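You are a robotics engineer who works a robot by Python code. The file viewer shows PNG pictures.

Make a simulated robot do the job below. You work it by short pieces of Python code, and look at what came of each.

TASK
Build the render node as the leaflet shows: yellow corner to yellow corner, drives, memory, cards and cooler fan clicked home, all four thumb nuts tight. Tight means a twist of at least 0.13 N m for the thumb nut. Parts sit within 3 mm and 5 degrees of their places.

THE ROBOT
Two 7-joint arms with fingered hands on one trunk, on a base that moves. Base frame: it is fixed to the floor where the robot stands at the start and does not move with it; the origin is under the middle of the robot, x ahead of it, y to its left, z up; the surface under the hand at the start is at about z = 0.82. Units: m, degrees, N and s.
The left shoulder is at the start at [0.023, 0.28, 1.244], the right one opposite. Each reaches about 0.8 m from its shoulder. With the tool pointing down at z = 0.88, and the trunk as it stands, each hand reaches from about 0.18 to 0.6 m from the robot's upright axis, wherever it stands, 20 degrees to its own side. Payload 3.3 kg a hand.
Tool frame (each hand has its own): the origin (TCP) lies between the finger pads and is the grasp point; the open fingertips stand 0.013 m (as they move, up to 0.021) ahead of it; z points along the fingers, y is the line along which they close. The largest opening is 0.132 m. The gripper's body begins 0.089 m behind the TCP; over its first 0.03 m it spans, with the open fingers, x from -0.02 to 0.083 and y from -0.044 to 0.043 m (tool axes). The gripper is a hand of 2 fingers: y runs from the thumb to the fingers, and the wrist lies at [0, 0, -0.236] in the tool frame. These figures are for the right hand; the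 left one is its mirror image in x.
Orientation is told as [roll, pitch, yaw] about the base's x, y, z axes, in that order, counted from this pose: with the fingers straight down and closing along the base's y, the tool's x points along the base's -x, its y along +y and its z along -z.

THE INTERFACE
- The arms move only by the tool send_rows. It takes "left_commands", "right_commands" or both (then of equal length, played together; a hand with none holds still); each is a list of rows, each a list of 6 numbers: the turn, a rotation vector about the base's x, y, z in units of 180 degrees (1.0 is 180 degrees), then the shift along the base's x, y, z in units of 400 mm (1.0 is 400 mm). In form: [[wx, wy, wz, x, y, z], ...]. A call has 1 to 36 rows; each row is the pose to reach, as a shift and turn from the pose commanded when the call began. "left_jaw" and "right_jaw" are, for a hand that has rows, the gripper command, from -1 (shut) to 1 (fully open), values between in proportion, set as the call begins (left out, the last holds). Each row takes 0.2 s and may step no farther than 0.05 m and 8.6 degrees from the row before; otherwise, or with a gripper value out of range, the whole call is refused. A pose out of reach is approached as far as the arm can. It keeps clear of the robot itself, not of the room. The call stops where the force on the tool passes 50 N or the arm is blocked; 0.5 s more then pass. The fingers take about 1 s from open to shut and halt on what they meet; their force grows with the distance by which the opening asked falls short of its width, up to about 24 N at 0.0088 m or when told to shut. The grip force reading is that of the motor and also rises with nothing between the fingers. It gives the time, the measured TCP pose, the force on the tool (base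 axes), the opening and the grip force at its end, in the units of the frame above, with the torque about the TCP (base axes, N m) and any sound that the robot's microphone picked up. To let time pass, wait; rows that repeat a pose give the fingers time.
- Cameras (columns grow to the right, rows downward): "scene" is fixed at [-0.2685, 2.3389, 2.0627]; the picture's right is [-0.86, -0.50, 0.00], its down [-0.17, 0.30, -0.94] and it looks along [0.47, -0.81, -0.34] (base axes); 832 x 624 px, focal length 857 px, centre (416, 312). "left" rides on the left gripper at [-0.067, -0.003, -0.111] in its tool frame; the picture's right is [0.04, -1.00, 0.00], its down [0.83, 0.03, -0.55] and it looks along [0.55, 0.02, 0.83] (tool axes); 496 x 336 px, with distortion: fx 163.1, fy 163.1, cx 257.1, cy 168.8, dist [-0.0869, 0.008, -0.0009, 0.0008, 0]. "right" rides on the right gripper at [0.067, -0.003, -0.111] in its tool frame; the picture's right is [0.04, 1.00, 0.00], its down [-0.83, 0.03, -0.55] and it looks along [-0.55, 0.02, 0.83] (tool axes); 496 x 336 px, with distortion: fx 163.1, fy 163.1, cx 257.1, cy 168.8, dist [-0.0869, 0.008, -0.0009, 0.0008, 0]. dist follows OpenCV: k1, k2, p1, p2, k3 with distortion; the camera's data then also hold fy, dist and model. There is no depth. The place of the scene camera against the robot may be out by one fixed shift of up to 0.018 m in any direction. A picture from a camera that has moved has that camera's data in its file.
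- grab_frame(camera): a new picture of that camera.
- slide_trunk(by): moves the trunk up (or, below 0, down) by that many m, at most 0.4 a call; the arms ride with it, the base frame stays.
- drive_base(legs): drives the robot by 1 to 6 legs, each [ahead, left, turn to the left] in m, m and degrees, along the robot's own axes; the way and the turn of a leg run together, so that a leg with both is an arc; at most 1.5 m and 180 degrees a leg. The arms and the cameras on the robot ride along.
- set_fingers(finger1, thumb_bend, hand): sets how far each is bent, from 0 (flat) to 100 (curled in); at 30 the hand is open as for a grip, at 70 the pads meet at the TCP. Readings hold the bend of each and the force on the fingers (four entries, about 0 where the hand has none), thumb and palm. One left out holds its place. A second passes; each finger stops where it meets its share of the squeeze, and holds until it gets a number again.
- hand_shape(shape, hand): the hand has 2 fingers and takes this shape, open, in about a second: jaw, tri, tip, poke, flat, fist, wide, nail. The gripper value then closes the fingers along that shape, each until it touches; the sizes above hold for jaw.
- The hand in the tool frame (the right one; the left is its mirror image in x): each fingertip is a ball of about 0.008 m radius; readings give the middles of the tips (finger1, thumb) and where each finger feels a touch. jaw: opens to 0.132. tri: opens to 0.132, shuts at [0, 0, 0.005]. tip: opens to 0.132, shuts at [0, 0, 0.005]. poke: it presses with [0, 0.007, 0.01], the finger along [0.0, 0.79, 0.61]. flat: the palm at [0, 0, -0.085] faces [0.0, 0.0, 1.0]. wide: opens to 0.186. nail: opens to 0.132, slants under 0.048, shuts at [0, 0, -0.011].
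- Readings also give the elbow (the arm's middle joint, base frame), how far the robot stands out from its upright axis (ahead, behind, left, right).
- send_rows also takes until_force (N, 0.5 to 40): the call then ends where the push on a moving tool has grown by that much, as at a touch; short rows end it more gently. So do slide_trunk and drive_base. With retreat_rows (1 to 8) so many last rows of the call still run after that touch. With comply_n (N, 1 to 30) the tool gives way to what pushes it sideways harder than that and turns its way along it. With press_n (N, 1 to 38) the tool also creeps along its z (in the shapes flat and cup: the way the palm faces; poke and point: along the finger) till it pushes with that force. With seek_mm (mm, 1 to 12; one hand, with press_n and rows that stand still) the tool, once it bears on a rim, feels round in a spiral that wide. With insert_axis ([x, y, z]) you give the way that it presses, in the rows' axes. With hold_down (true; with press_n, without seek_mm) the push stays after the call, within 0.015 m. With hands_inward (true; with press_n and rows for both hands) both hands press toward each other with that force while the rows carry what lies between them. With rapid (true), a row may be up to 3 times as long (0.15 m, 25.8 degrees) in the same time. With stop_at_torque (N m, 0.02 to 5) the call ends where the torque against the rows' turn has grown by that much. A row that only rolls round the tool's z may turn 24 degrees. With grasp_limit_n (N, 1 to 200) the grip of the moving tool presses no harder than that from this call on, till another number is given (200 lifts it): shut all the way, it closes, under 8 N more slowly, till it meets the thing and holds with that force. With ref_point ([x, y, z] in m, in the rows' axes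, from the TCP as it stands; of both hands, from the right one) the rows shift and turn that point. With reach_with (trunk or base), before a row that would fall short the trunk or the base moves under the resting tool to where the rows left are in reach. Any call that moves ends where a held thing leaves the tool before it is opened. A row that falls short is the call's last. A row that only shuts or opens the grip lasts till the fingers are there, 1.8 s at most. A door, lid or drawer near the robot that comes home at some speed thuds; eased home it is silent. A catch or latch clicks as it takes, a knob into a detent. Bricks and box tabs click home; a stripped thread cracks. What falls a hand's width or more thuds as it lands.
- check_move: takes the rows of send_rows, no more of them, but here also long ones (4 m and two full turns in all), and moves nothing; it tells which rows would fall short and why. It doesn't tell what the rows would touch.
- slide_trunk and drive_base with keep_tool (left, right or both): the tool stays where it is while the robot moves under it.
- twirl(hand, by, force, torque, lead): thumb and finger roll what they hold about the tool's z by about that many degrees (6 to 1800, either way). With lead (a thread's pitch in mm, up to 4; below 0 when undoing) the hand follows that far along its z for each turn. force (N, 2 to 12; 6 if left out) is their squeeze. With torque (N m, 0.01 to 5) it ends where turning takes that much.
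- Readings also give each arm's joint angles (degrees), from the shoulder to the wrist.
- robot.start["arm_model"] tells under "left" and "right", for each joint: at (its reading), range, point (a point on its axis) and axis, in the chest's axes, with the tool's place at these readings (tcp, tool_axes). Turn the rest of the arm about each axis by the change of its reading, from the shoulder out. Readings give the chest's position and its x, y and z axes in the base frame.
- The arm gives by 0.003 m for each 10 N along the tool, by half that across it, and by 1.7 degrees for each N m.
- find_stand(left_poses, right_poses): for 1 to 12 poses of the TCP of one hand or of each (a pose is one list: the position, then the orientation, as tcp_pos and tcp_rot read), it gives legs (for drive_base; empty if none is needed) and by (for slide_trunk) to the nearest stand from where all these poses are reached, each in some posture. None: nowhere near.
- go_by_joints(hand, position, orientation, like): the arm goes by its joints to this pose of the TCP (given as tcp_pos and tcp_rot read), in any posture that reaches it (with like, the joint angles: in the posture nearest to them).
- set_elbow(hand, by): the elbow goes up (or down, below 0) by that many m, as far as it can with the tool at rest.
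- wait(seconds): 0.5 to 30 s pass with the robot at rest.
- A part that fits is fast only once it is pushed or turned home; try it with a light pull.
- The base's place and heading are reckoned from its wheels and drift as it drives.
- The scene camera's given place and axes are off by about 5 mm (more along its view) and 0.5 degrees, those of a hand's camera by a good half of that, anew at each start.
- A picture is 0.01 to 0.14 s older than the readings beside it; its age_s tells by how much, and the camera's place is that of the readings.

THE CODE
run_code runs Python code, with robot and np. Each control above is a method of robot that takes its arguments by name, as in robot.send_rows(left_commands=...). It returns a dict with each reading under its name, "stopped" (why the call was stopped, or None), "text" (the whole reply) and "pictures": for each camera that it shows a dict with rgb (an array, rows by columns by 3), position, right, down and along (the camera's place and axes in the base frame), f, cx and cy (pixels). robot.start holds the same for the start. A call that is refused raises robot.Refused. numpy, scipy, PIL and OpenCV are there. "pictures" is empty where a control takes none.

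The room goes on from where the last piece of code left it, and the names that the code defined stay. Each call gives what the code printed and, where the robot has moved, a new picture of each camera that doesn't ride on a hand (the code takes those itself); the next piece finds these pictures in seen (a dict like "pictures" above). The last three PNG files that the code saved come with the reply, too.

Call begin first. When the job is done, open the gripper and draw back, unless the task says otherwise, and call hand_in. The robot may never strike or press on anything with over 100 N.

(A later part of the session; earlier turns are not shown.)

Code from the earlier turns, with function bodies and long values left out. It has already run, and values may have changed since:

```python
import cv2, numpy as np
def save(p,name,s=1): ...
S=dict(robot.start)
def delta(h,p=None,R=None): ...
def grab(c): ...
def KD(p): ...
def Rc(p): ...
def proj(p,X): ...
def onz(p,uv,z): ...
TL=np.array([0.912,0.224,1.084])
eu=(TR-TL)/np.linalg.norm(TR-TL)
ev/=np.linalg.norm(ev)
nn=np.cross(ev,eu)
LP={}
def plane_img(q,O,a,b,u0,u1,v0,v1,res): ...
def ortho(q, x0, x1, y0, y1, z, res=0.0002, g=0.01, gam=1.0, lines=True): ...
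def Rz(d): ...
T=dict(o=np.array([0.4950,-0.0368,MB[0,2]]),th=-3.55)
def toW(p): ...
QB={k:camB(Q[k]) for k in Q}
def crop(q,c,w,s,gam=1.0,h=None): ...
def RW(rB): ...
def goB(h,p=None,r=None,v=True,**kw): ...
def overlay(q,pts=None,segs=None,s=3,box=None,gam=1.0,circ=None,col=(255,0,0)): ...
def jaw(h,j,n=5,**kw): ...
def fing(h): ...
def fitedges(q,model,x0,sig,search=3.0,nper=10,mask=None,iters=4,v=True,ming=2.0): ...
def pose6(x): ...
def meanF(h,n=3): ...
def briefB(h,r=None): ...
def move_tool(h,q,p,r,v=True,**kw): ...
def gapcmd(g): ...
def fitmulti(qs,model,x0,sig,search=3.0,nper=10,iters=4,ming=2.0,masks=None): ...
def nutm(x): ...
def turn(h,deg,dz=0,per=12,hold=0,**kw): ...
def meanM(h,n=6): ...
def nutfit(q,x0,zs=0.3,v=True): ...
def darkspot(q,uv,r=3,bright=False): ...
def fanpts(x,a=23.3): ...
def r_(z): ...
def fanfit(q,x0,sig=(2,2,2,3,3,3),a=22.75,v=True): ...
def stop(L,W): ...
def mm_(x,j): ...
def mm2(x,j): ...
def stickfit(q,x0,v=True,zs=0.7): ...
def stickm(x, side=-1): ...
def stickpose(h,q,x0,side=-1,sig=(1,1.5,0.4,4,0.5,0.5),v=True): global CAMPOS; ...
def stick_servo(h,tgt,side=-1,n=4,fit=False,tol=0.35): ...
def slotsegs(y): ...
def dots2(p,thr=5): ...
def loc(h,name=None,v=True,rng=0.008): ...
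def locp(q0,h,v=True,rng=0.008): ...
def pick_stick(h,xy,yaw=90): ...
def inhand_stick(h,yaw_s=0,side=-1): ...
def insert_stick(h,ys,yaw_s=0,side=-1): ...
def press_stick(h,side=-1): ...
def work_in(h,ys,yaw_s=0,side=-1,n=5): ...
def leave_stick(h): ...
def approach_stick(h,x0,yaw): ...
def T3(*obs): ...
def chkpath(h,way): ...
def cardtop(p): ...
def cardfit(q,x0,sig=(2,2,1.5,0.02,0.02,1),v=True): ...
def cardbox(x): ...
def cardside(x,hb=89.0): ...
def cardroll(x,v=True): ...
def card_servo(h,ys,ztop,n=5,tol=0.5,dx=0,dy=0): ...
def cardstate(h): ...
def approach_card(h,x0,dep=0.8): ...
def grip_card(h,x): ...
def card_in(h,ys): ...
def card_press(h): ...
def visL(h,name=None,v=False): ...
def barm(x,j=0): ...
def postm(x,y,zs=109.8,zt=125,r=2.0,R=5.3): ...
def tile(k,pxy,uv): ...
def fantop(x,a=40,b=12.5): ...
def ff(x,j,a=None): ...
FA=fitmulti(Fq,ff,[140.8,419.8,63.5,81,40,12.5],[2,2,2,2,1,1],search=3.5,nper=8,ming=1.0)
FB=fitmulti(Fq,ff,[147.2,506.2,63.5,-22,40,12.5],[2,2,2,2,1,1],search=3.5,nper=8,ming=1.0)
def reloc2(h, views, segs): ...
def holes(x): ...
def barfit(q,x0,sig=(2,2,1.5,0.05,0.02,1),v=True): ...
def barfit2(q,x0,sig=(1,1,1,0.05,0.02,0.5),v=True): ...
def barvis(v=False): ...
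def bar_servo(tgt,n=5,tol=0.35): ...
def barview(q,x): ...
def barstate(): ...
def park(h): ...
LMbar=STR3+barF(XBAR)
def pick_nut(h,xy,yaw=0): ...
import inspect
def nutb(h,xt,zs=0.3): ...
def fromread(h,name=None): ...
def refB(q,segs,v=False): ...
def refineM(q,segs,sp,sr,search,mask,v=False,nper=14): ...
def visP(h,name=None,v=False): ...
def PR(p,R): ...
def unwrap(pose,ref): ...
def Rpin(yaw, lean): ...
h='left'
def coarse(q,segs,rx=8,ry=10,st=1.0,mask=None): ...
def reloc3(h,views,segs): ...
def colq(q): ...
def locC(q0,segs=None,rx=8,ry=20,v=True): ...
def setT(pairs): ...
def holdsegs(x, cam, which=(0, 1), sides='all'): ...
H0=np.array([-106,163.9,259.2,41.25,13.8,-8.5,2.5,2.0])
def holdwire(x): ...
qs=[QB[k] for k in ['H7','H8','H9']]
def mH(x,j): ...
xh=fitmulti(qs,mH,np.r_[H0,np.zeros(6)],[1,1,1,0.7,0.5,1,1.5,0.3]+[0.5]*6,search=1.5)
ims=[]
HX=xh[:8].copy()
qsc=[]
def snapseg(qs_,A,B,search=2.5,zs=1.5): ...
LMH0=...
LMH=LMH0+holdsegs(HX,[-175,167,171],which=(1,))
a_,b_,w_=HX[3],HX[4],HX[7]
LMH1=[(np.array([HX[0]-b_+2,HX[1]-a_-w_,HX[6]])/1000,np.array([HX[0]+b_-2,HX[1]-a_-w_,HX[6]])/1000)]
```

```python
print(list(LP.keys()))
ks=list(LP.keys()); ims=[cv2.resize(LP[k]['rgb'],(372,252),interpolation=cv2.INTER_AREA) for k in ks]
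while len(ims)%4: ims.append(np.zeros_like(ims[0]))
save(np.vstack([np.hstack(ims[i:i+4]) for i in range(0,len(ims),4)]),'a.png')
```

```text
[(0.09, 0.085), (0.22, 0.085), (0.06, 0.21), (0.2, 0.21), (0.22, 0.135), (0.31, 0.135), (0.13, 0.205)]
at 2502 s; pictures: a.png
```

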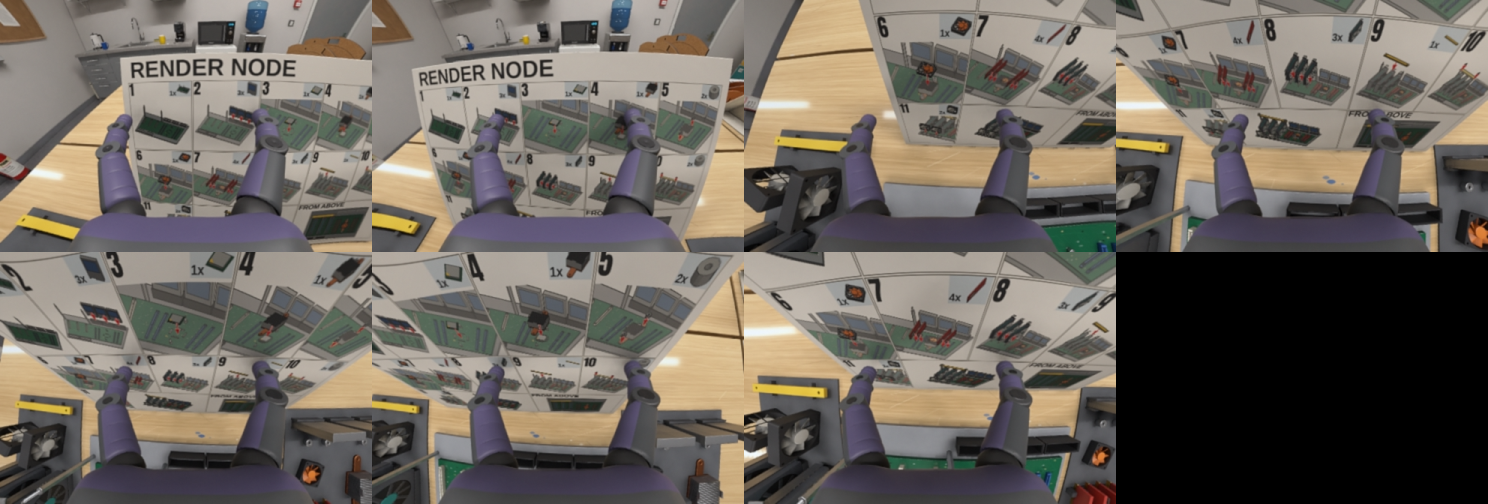

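```python
def leafrect(q,u0,u1,v0,v1,res=0.00015):
    return plane_img(q,TL,eu,ev,u0,u1,v0,v1,res)
p=LP[(0.06,0.21)]
a=crop(p,(258,160),90,8,gam=0.7,h=70); b=crop(p,(365,172),90,8,gam=0.7,h=70)
c=crop(QB['P2b'],(140,62),90,8,gam=0.7,h=90); c=np.rot90(c,-1)[80:640]
p2=LP[(0.2,0.21)]; d=crop(p2,(235,172),90,8,gam=0.7,h=70)
save(np.vstack([np.hstack([a,b]),np.hstack([c,d])]),'a.png')
print(TL,eu,ev,nn)
```

```text
[0.912 0.224 1.084] [-0.0315 -0.9995 -0.0045] [-0.5356  0.0207 -0.8442] [-0.8439  0.0242  0.536 ]
at 2502 s; pictures: a.png
```

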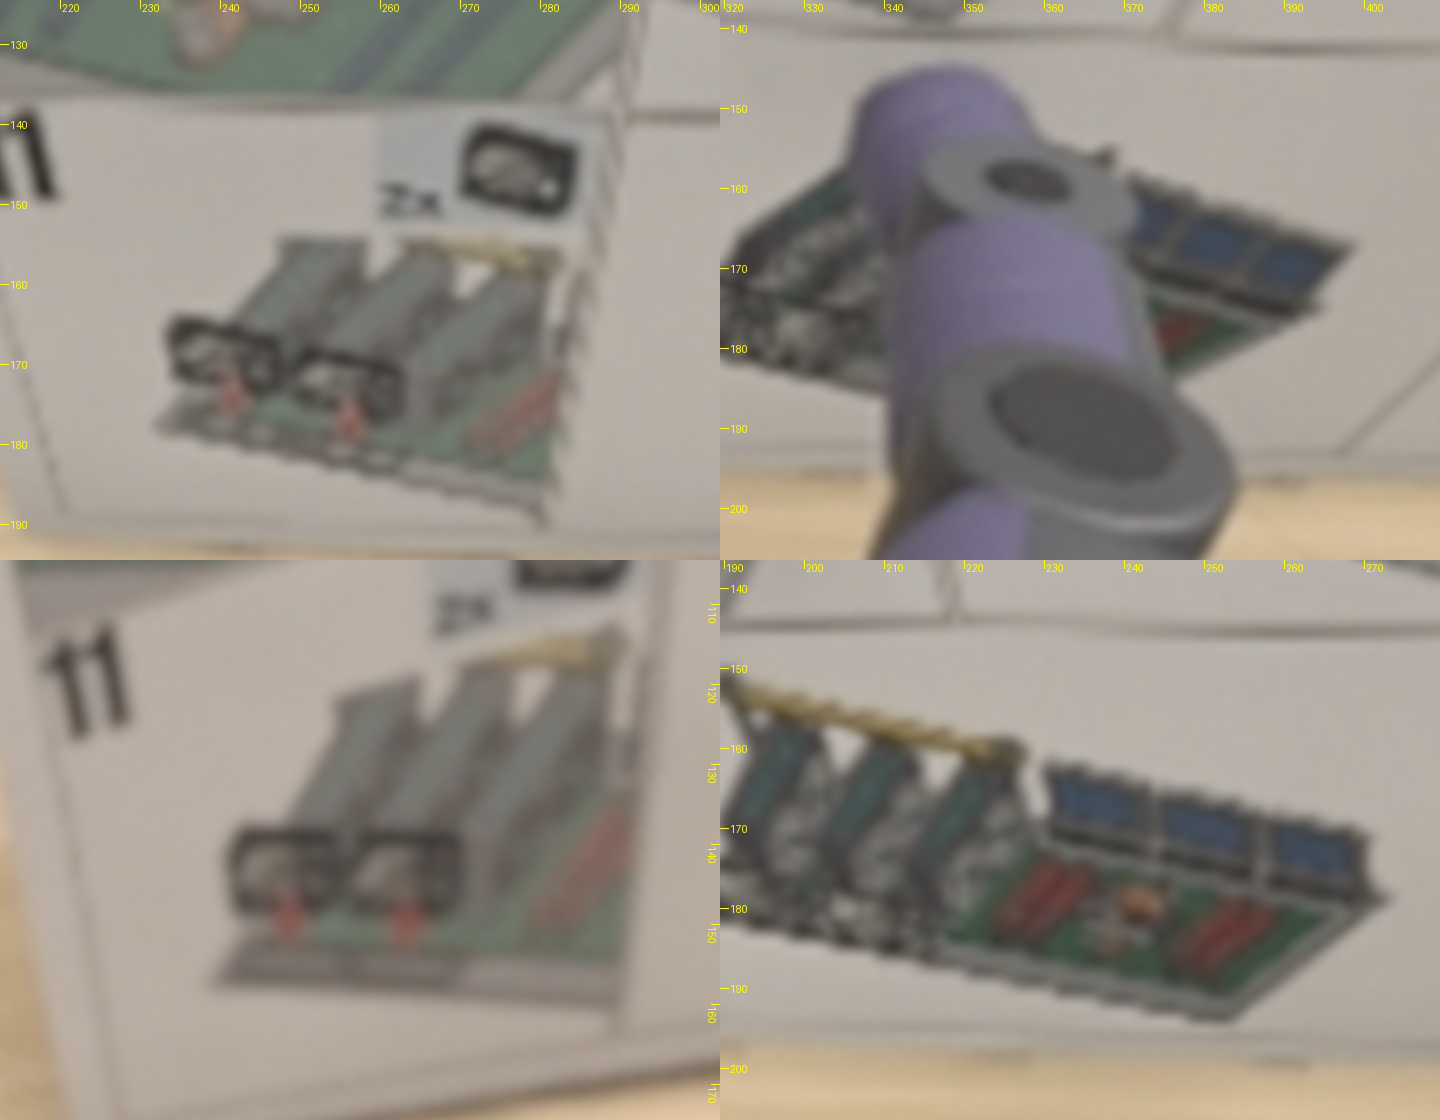

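```python
jaw(h,gapcmd(0.03),n=4)
way=[([0,280,200],0),([60,280,200],-180),([190,275,190],-180),([190,275,30],-180)]
print(chkpath(h,way))
goB(h,np.array([0,280,200])/1000,[0,0,180]); turn(h,-90,per=15); turn(h,-90,per=15); briefB(h)
goB(h,np.array([185,275,190])/1000,[0,0,0]); q=fromread(h)
save(overlay(q,segs=[list(s) for s in LMbar],s=2,gam=0.8),'a.png')
```

```text
22 left hand would fall short: row 18, 19, 20, 21, 22 (row 18: joint 3 at its end (1 is at the shoulder); short by 0.011 m and 0.0 degrees; another posture of the arm reaches the last pose; with reach_with the robot looks for a place from which the rows are in reach)
left fingertips at the last pose, as now bent (base frame): [[0.7
False
l t 2506.7 B [ -0.5 282.4 199.1] [   0.     0.2 -180. ] F [ 0.8 -0.6  0.4] M [-0.    0.04  0.  ] gap 0.0287 gf 0.0  
l t 2510.2 B [ -0.9 281.  198.4] [-0.   0.3  0.1] F [ 0.1  0.7 -0.4] M [-0.02  0.01  0.  ] gap 0.0287 gf 0.1  
l t 2512.0 B [182.1 273.  191.4] [-0.3  0.   0.1] F [ 0.  -0.2  0. ] M [0.03 0.01 0.04] gap 0.0287 gf 0.1
at 2512 s; pictures: scene, a.png
```

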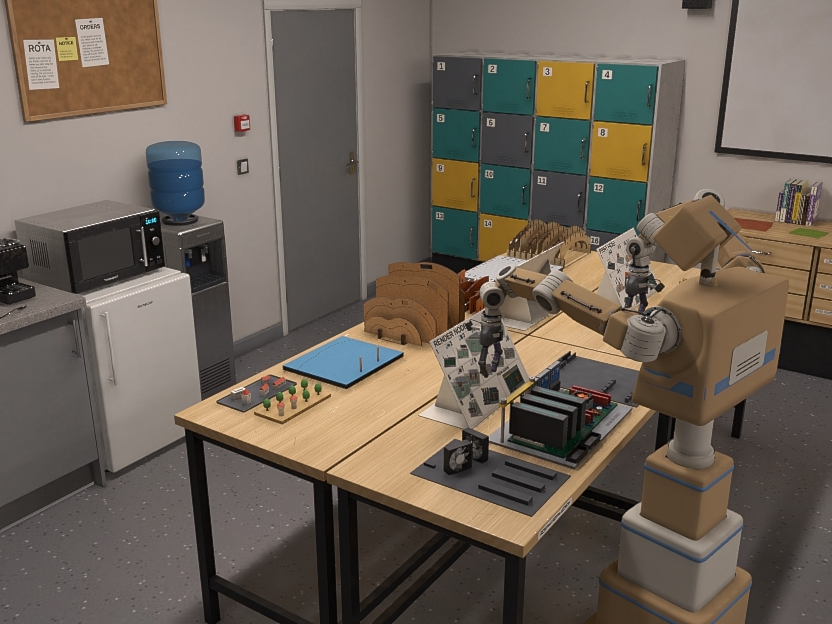

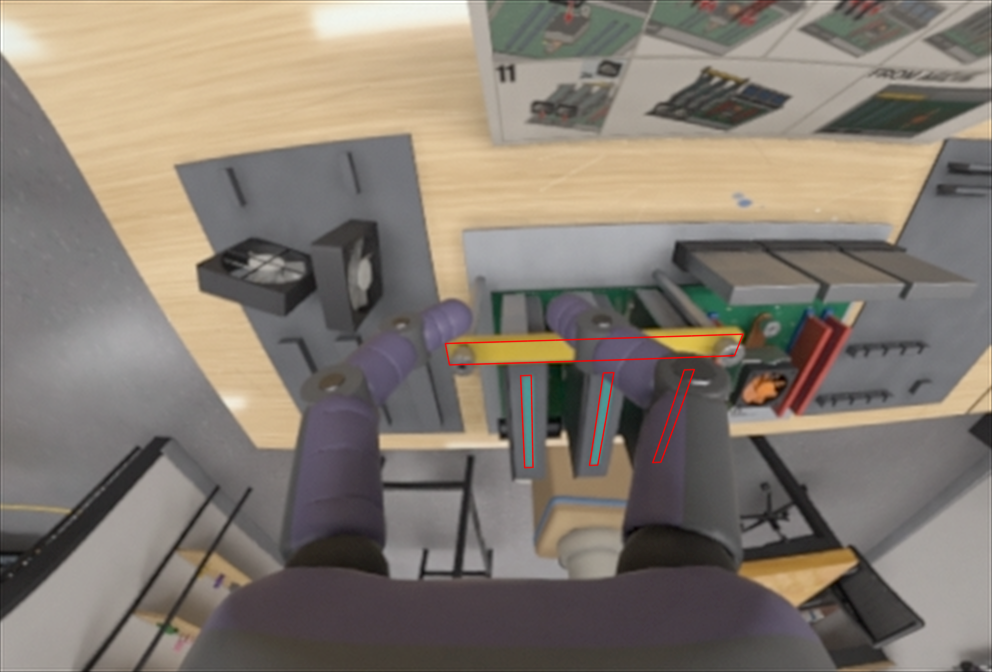

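```python
TLb=Rz(-T['th'])@(TL-T['o']); eub=Rz(-T['th'])@eu; evb=Rz(-T['th'])@ev; nb=Rz(-T['th'])@nn
def ray(q,uv):
    X=onz(q,uv,0.0); X=np.array(X).reshape(-1)[:3]; d=X-q['position']; return d/np.linalg.norm(d)
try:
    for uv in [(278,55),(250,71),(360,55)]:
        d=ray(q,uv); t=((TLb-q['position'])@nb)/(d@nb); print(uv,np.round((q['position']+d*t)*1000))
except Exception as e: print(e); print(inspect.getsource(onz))
def chkpose(h,pl):
    rows=[]
    for p_,r_ in pl:
        dp,rv=delta(h,toW(np.array(p_)/1000),RW(r_)); rows.append([float(a) for a in np.r_[rv/np.pi,dp/0.4]])
    c=robot.check_move(**{h+'_commands':rows}); print(c['text'][:300]); return 'every row' in c['text']
for r_ in ([0,-15,0],[0,-20,0],[0,-15,20]):
    chkpose(h,[([200,275,150],r_),([205,275,80],r_),([210,275,25],r_)])
```

```text
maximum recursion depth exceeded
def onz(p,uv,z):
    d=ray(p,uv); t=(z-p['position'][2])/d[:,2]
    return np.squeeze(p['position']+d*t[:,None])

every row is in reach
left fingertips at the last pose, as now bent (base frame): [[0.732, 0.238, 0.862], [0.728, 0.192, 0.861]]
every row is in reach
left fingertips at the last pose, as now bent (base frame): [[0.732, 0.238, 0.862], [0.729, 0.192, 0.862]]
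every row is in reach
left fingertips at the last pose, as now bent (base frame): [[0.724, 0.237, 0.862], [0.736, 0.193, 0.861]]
at 2512 s; pictures: scene
```

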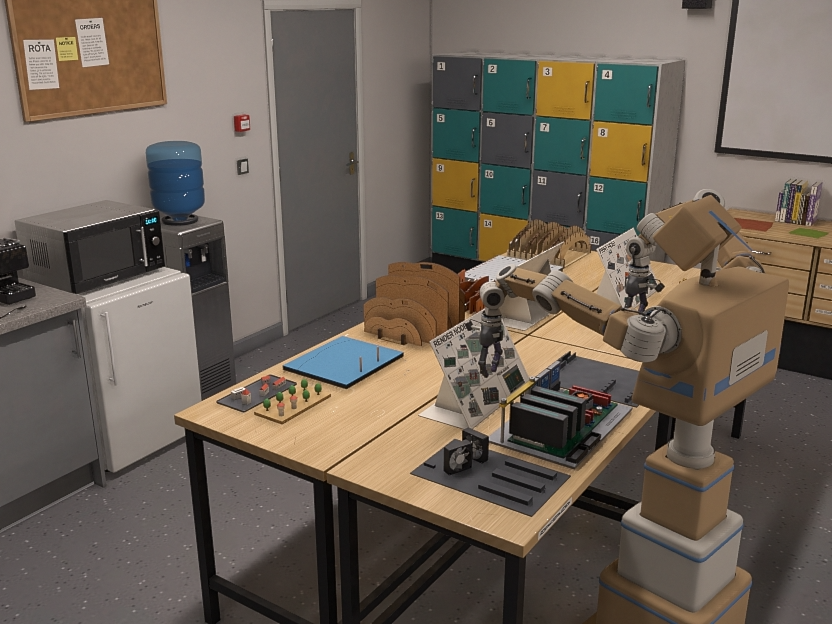

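```python
def ray(p,uv):
    uv=np.atleast_2d(np.array(uv,float)); K,D=KD(p); xd=(uv[:,0]-K[0,2])/K[0,0]; yd=(uv[:,1]-K[1,2])/K[1,1]; x,y=xd.copy(),yd.copy()
    for _ in range(60):
        r2=x*x+y*y; k=1+D[0]*r2+D[1]*r2*r2
        x=(xd-2*D[2]*x*y-D[3]*(r2+2*x*x))/k; y=(yd-D[2]*(r2+2*y*y)-2*D[3]*x*y)/k
    d=np.c_[x,y,np.ones_like(x)]@Rc(p); return d/np.linalg.norm(d,axis=1,keepdims=True)
print(proj(q,onz(q,(50,300),0.0)),proj(q,onz(q,(278,55),0.0)))
for uv in [(278,55),(250,71),(360,55)]:
    d=ray(q,uv)[0]; t=((TLb-q['position'])@nb)/(d@nb); print(uv,np.round((q['position']+d*t)*1000))
goB(h,np.array([200,270,150])/1000,[0,-15,0],step=0.02)
goB(h,np.array([208,265,80])/1000,[0,-15,0],step=0.015,until_force=4); assert not S['stopped']
goB(h,np.array([212,262,25])/1000,[0,-15,0],step=0.015,until_force=4)
q=fromread(h); QB['LF11']=q
save(overlay(q,s=2,gam=0.8),'a.png')
```

```text
[[ 50. 300.]] [[278.  55.]]
(278, 55) [257. 235.  22.]
(250, 71) [237. 278.  -7.]
(360, 55) [258. 107.  14.]
l t 2513.1 B [203.5 269.5 150.6] [  0.3 -15.1   0. ] F [-0.2 -0.5  0.2] M [0.04 0.   0.02] gap 0.0287 gf 0.0  
l t 2516.9 B [207.1 267.3  79.2] [  0.3 -15.    0. ] F [-0.2 -0.5 -0.6] M [ 0.01 -0.03 -0.03] gap 0.0287 gf 0.1  
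l t 2520.2 B [211.4 261.6  26.7] [ -0.3 -15.2  -0.2] F [-0.4 -0.8 -0.6] M [-0.01  0.01  0.  ] gap 0.0287 gf 0.0
at 2520 s; pictures: scene, a.png
```

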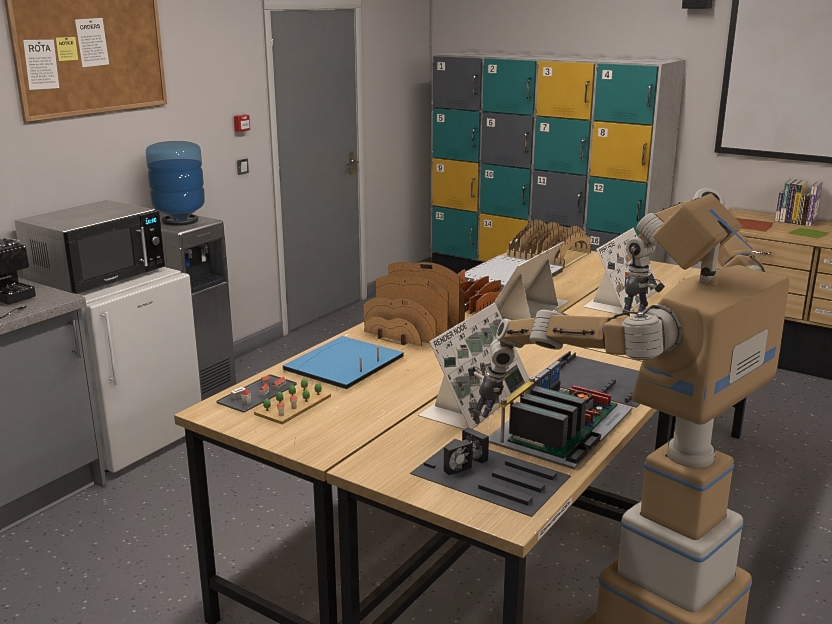

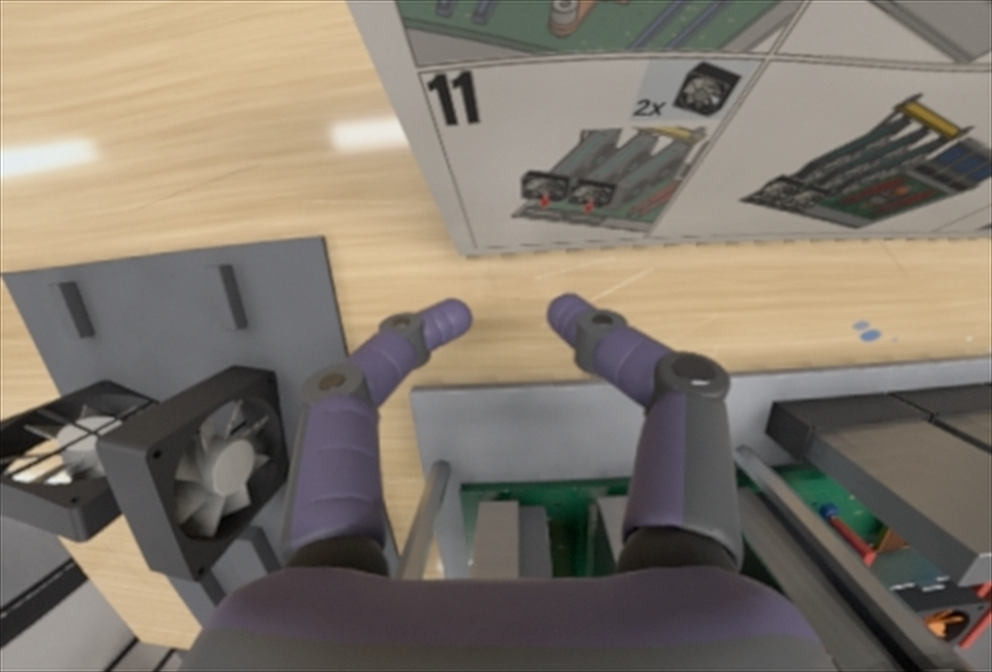

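```python
acc=np.mean([grab(h)['rgb'].astype(float) for _ in range(8)],0); qq=dict(q); qq['rgb']=acc.astype(np.uint8)
qb_=dict(qq)
imr=plane_img(qq,TLb,eub,evb,0.0,0.19,0.245,0.335,0.00013)
a=crop(qq,(286,95),60,14,gam=0.7,h=36); b=crop(qq,(354,45),40,14,gam=0.7,h=36)
save(np.hstack([a,b]),'a.png'); save((255*(imr/255.)**0.7).astype(np.uint8),'b.png')
```

```text
at 2520 s; pictures: a.png, b.png
```

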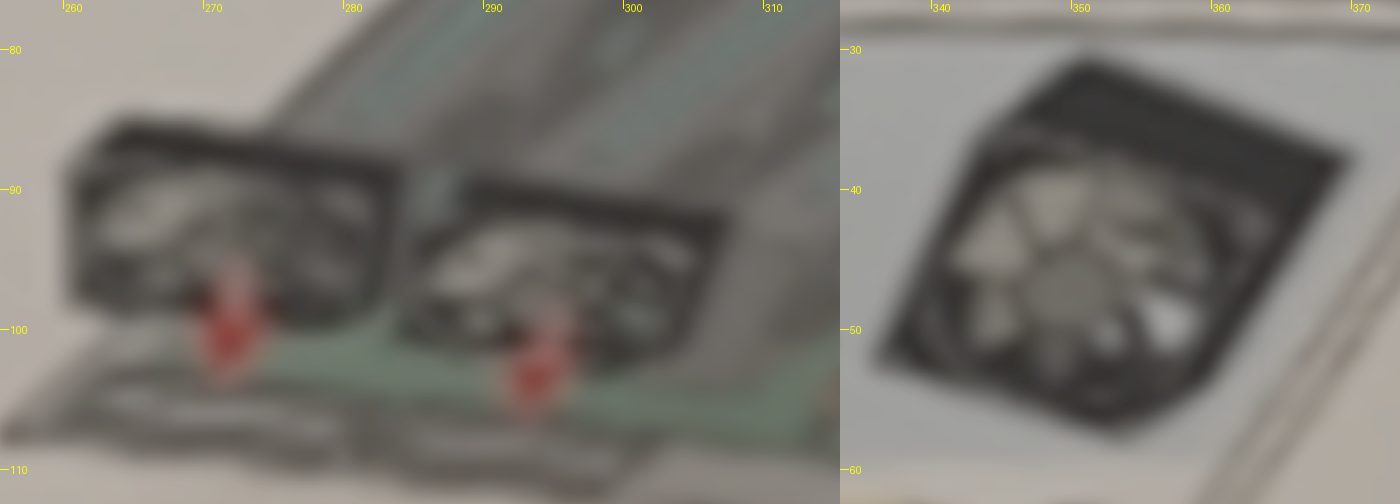

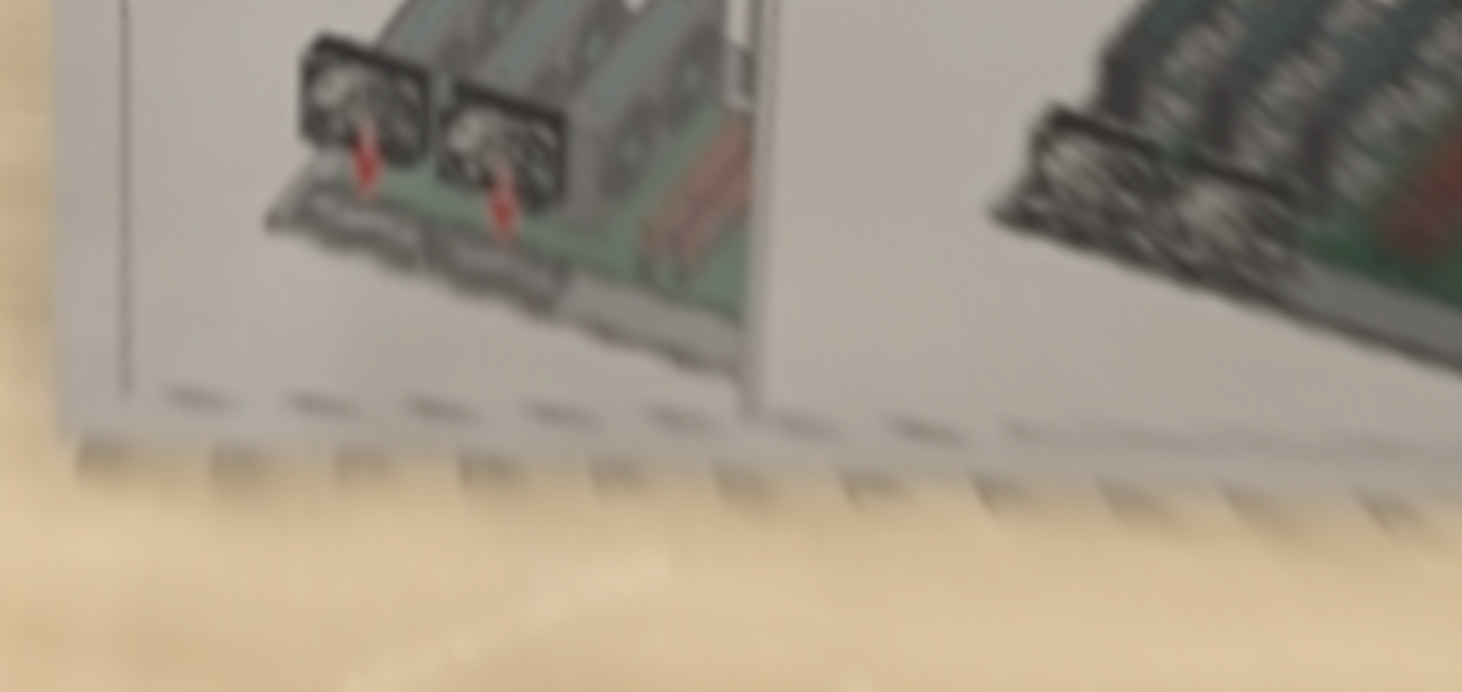

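```python
goB(h,np.array([205,268,90])/1000,[0,-15,0],step=0.015); goB(h,np.array([195,275,185])/1000,[0,-15,0],step=0.02)
goB(h,np.array([130,440,185])/1000,[0,0,30],step=0.03)
jaw(h,1,n=3)
print(chkpath(h,[([148,505,140],127),([148,505,55],127)]))
goB(h,np.array([140,480,160])/1000,[0,0,100],step=0.03); qa=fromread(h)
goB(h,np.array([148,505,130])/1000,[0,0,157],step=0.03); qb=fromread(h)
def fanwire(x,a=40,b=12.5,H=80):
    c,R=pose6(x); L=[]
    P_=lambda u,v,w:c+R@np.array([u,v,w])/1000
    for w in (0,-H): L.append([P_(-b,-a,w),P_(b,-a,w),P_(b,a,w),P_(-b,a,w),P_(-b,-a,w)])
    for u in (-b,b):
        for v in (-a,a): L.append([P_(u,v,0),P_(u,v,-H)])
    return L
f6=lambda F:[F[0],F[1],F[2],0,0,F[3]]
save(overlay(qa,segs=fanwire(f6(FA),38.5)+fanwire(f6(FB),38.5),s=2,gam=0.7),'a.png'); save(overlay(qb,segs=fanwire(f6(FA),38.5)+fanwire(f6(FB),38.5),s=2,gam=0.7),'b.png')
```

```text
l t 2522.3 B [206.5 266.5  89.7] [  0.1 -14.9  -0.3] F [-0.4  0.2 -0.4] M [ 0.04 -0.02  0.04] gap 0.0287 gf 0.1  
l t 2523.9 B [193.9 274.7 185.7] [ -0.3 -14.9   0.3] F [ 0.3 -0.4  0. ] M [ 0.   -0.03  0.  ] gap 0.0287 gf 0.0  
l t 2526.0 B [132.9 442.8 186.6] [ 0.2 -0.2 30. ] F [ 0.3 -0.8  0.2] M [-0.03  0.01  0.  ] gap 0.0287 gf 0.0  
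11 every row is in reach
left fingertips at the last pose, as now bent (base frame): [[0.645, 0.381, 0.888], [0.713, 0.512, 0.888]]
True
l t 2530.2 B [136.3 480.  157.7] [  0.2   0.  100.1] F [-0.5  0.2 -0.4] M [ 0.    0.   -0.05] gap 0.1314 gf 0.1  
l t 2532.1 B [146.8 504.9 127.7] [ -0.3  -0.1 157. ] F [-0.1 -0.3 -0.5] M [-0.01 -0.03 -0.01] gap 0.1315 gf 0.2
at 2532 s; pictures: scene, a.png, b.png
```

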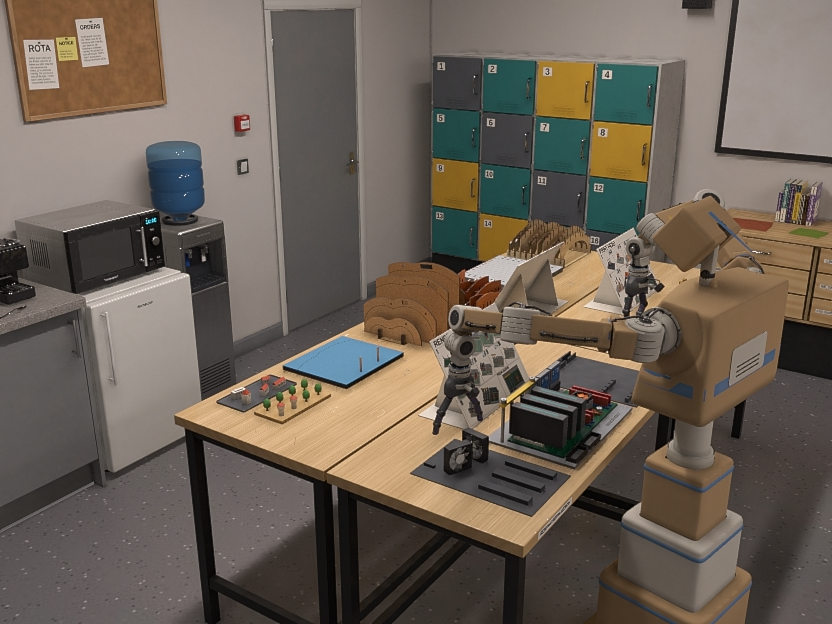

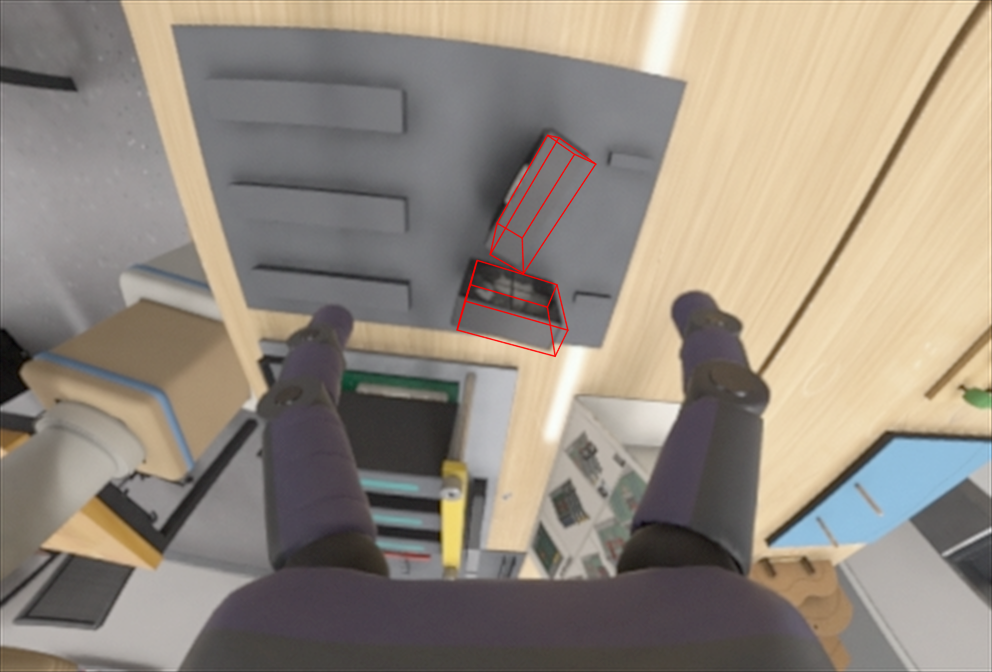

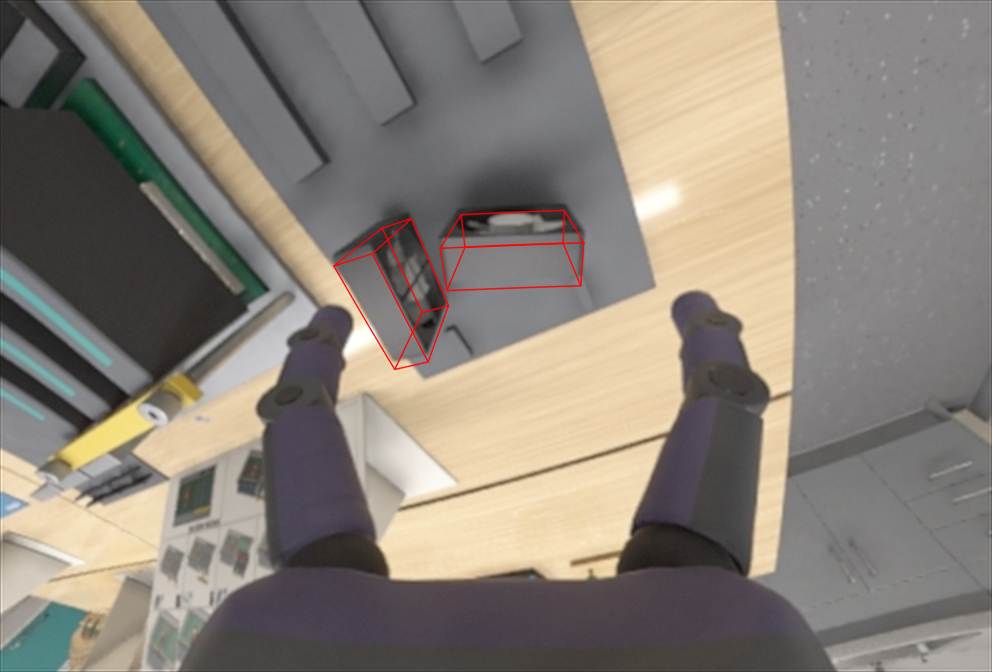

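```python
jaw(h,gapcmd(0.104),n=3); fing(h)
goB(h,np.array([144,506,95])/1000,[0,0,157],step=0.015); qc=fromread(h)
def fanfront(x,a=39.5,b=12.5,H=79,back=True,bottom=True):
    # camera on the open (-x local) side
    c,R=pose6(x[:6]); P_=lambda u,v,w:c+R@np.array([u,v,w])/1000
    L=[(P_(-b,-a+3,0),P_(-b,a-3,0)),(P_(-b,-a,-2),P_(-b,-a,-H+4)),(P_(-b,a,-2),P_(-b,a,-H+4))]
    if bottom: L.append((P_(-b,-a+3,-H),P_(-b,a-3,-H)))
    if back: L+=[(P_(b,-a+3,0),P_(b,a-3,0)),(P_(-b+2,-a,0),P_(b-2,-a,0)),(P_(-b+2,a,0),P_(b-2,a,0))]
    return L
qs=[qb,qc]
xf=fitmulti(qs,lambda x,j:fanfront([x[0]+x[7]*j,x[1]+x[8]*j,x[2],0,0,x[3]],x[4],x[5],x[6]),[144,506.5,65,-23,39.5,12.5,80,0,0],[3,3,1.5,2,1,0.7,1.5,0.7,0.7],search=3.5)
save(np.hstack([overlay(qq,segs=fanwire([xf[0]+xf[7]*j,xf[1]+xf[8]*j,xf[2],0,0,xf[3]],xf[4],xf[5],xf[6]),s=5,gam=0.6,box=(186,80,140,110)) for j,qq in enumerate(qs)]),'a.png')
save(overlay(qc,s=2,gam=0.7),'b.png')
```

```text
2533.6 jaw gap 0.1024 gf 0.0 tips [[0.5, 59.5, 5.7], [0.2, -59.8, 4.8]] bend [39.0, 39.0] ff [0.0, 0.0, 0.1, 0.1, 0.1, 0.0] {}
l t 2534.8 B [145. 506.  97.] [  0.    0.4 156.7] F [-0.9 -0.8  0.4] M [-0.01  0.02  0.02] gap 0.1033 gf 0.1  
fit n [56, 54] rms px 0.36 x [143.83 508.16  64.66 -22.91  38.06  12.3   78.5   -0.11   0.29] sd [0.44 0.22 1.22 0.18 0.3  0.22 0.95 0.16 0.11]
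at 2535 s; pictures: scene, a.png, b.png
```

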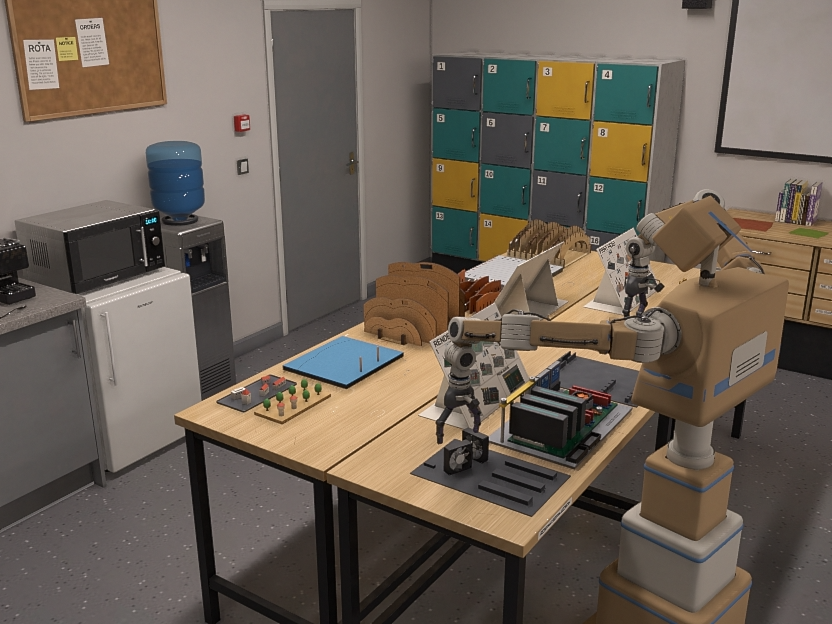

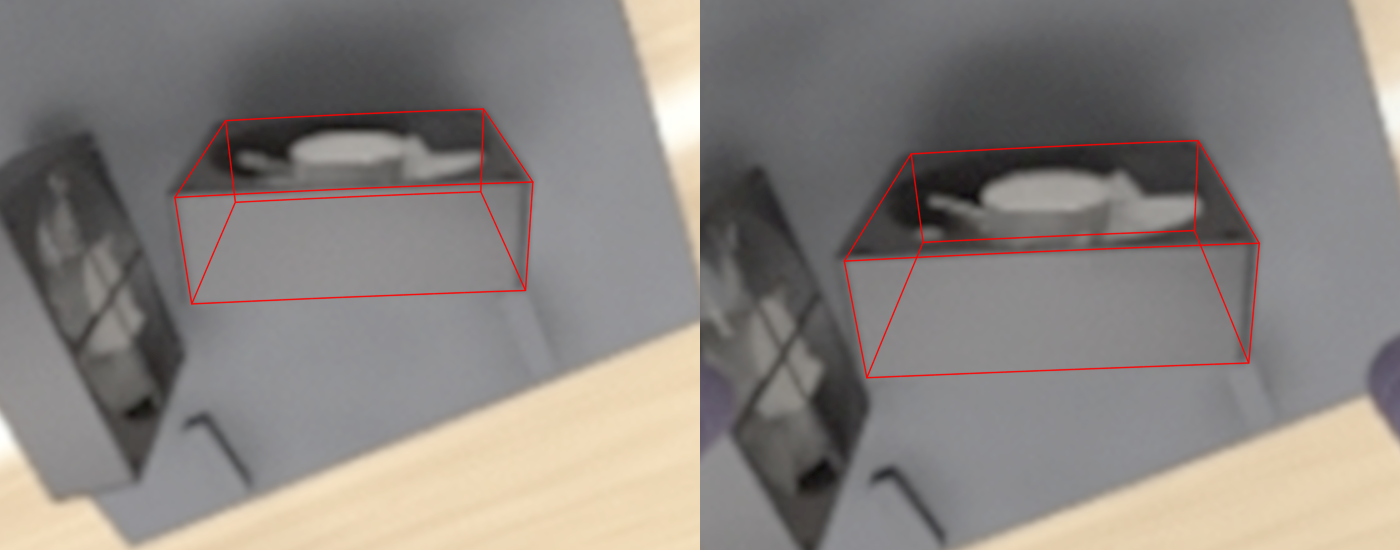

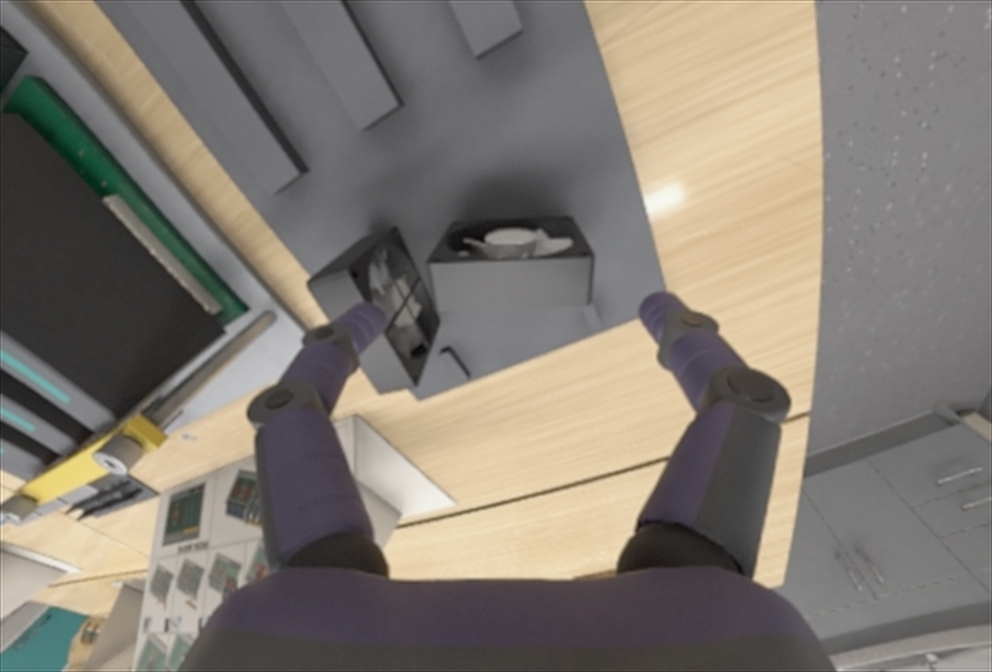

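```python
jaw(h,gapcmd(0.092),n=3); fing(h)
def fanloc(q,x0,a=38.8,sig=(2,2,0.3,1.5),search=2.5,v=True):
    x=fitedges(q,lambda x:fanfront([x[0],x[1],x[2],0,0,x[3]],a,12.3,79,back=False),x0,sig,search=search,v=v); return x
x=fanloc(qc,[143.4,507.3,65,-23])
move_tool(h,qc,np.array([x[0]+0.4,x[1]+0.9,78])/1000,[0,0,x[3]+180],step=0.006,until_force=2.5)
q=fromread(h); x=fanloc(q,x); print('tcp',np.round(q['tp']*1000,1),'fan in tool',np.round(q['tR'].T@(np.array(x[:3])-q['tp']*1000),1))
save(overlay(q,segs=fanwire([x[0],x[1],x[2],0,0,x[3]],38.8,12.3,79),s=4,gam=0.6,box=(126,70,260,170)),'a.png')
```

```text
2536.4 jaw gap 0.0908 gf 0.0 tips [[0.5, 54.0, 5.7], [-0.3, -54.4, 3.9]] bend [42.0, 43.0] ff [0.1, 0.0, 0.0, 0.1, 0.0, 0.1] {}
fit n 40 / 40 rms px 0.17 x [142.44 507.9   67.3  -23.23] sd [0.13 0.12 0.47 0.26]
l t 2537.6 B [147.4 509.1  75.4] [  0.1   0.3 156.7] F [-1.4 -0.6 -0.5] M [ 0.   -0.01  0.  ] gap 0.0912 gf 0.2  
fit n 40 / 40 rms px 0.18 x [142.91 507.37  67.22 -23.  ] sd [0.1  0.1  0.24 0.23]
tcp [146.  508.3  76.3] fan in tool [-2.5  2.   9. ]
at 2538 s; pictures: scene, a.png
```

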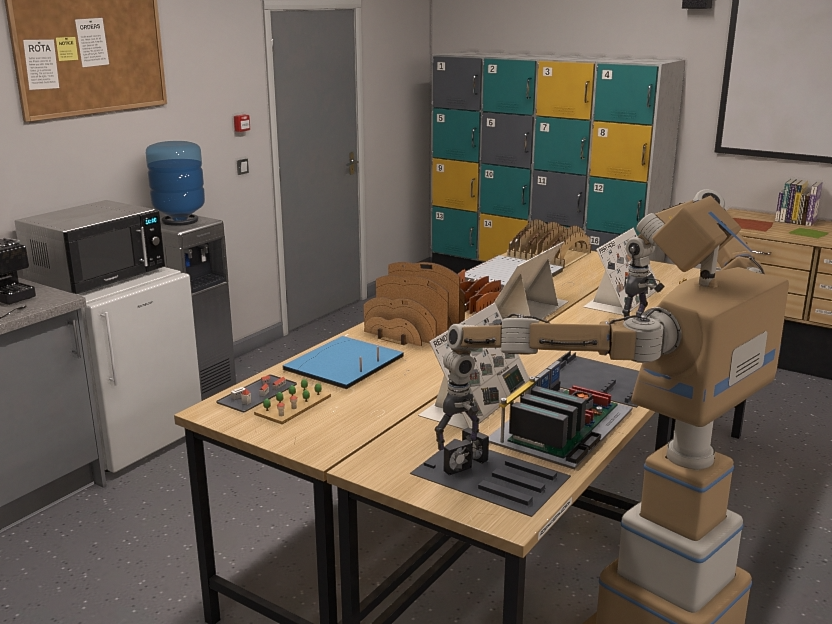

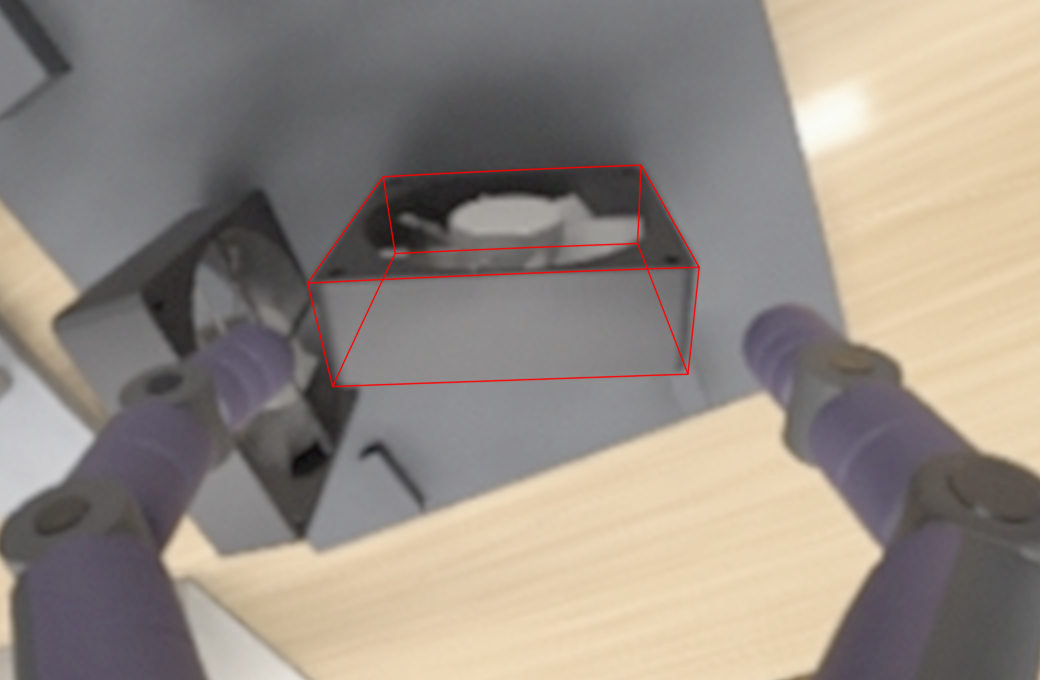

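```python
xx=fitedges(q,lambda x:fanfront([x[0],x[1],x[2],0,0,x[3]],x[4],12.5,x[5],back=False),[144,507,65,-23,39.7,80],[2,2,0.3,1,1,0.5],search=2.5)
FAa=xx[4]
def fanloc(q,x0,sig=(2,2,0.3,1.5),search=2.5,v=True):
    return fitedges(q,lambda x:fanfront([x[0],x[1],x[2],0,0,x[3]],FAa,12.5,80,back=False),x0,sig,search=search,v=v)
x=fanloc(q,xx[:4])
move_tool(h,q,np.array([x[0]+0.2,x[1]+0.5,76])/1000,[0,0,x[3]+180],step=0.004,hold=1)
q=fromread(h); x=fanloc(q,x); print('fan in tool',np.round(q['tR'].T@(np.array(x[:3])-q['tp']*1000),1))
move_tool(h,q,np.array([x[0]+0.2,x[1]+0.5,x[2]-5])/1000,[0,0,x[3]+180],step=0.003,until_force=2)
for i in range(3):
    q=fromread(h); x=fanloc(q,x); d=q['tR'].T@(np.array(x[:3])-q['tp']*1000); print('fan in tool',np.round(d,1))
    if abs(d[0])<0.7 and abs(d[1])<1.0 and abs(d[2]+5)<1.5: break
    move_tool(h,q,np.array([x[0],x[1],x[2]-5])/1000,[0,0,x[3]+180],hold=1,v=False)
print(meanF(h)); fing(h)
save(overlay(q,segs=fanwire([x[0],x[1],x[2],0,0,x[3]],FAa,12.5,80),s=4,gam=0.6,box=(126,70,260,170)),'a.png')
```

```text
fit n 40 / 40 rms px 0.15 x [143.9  506.78  64.93 -22.98  39.54  79.7 ] sd [0.13 0.13 0.3  0.23 0.15 0.52]
fit n 40 / 40 rms px 0.16 x [143.92 506.77  64.89 -22.99] sd [0.1  0.1  0.23 0.23]
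l t 2538.3 B [145.1 506.8  77.5] [  0.   -0.1 157. ] F [ 0.7  0.7 -0.3] M [0.03 0.01 0.02] gap 0.0912 gf 0.1  
fit n 40 / 40 rms px 0.17 x [144.19 506.94  64.84 -23.16] sd [0.1  0.11 0.23 0.25]
fan in tool [ 0.2  0.2 11.5]
l t 2539.9 B [144.5 507.9  60. ] [  0.1  -0.1 157. ] F [-0.2  0.2 -0.2] M [-0.    0.01 -0.01] gap 0.0912 gf 0.1  
fit n 39 / 40 rms px 0.13 x [142.96 507.19  64.58 -23.09] sd [0.1  0.09 0.24 0.21]
fan in tool [ 1.1  0.2 -5.4]
fit n 40 / 40 rms px 0.16 x [144.1  506.37  64.47 -23.42] sd [0.09 0.1  0.21 0.24]
fan in tool [-0.2 -0.7 -3.9]
[ 0.1   0.09 -0.13]
2541.1 jaw gap 0.0912 gf 0.1 tips [[0.5, 54.0, 5.7], [-0.3, -54.4, 3.9]] bend [42.0, 43.0] ff [0.0, 0.1, 0.1, 0.0, 0.1, 0.1] {}
at 2541 s; pictures: scene, a.png
```

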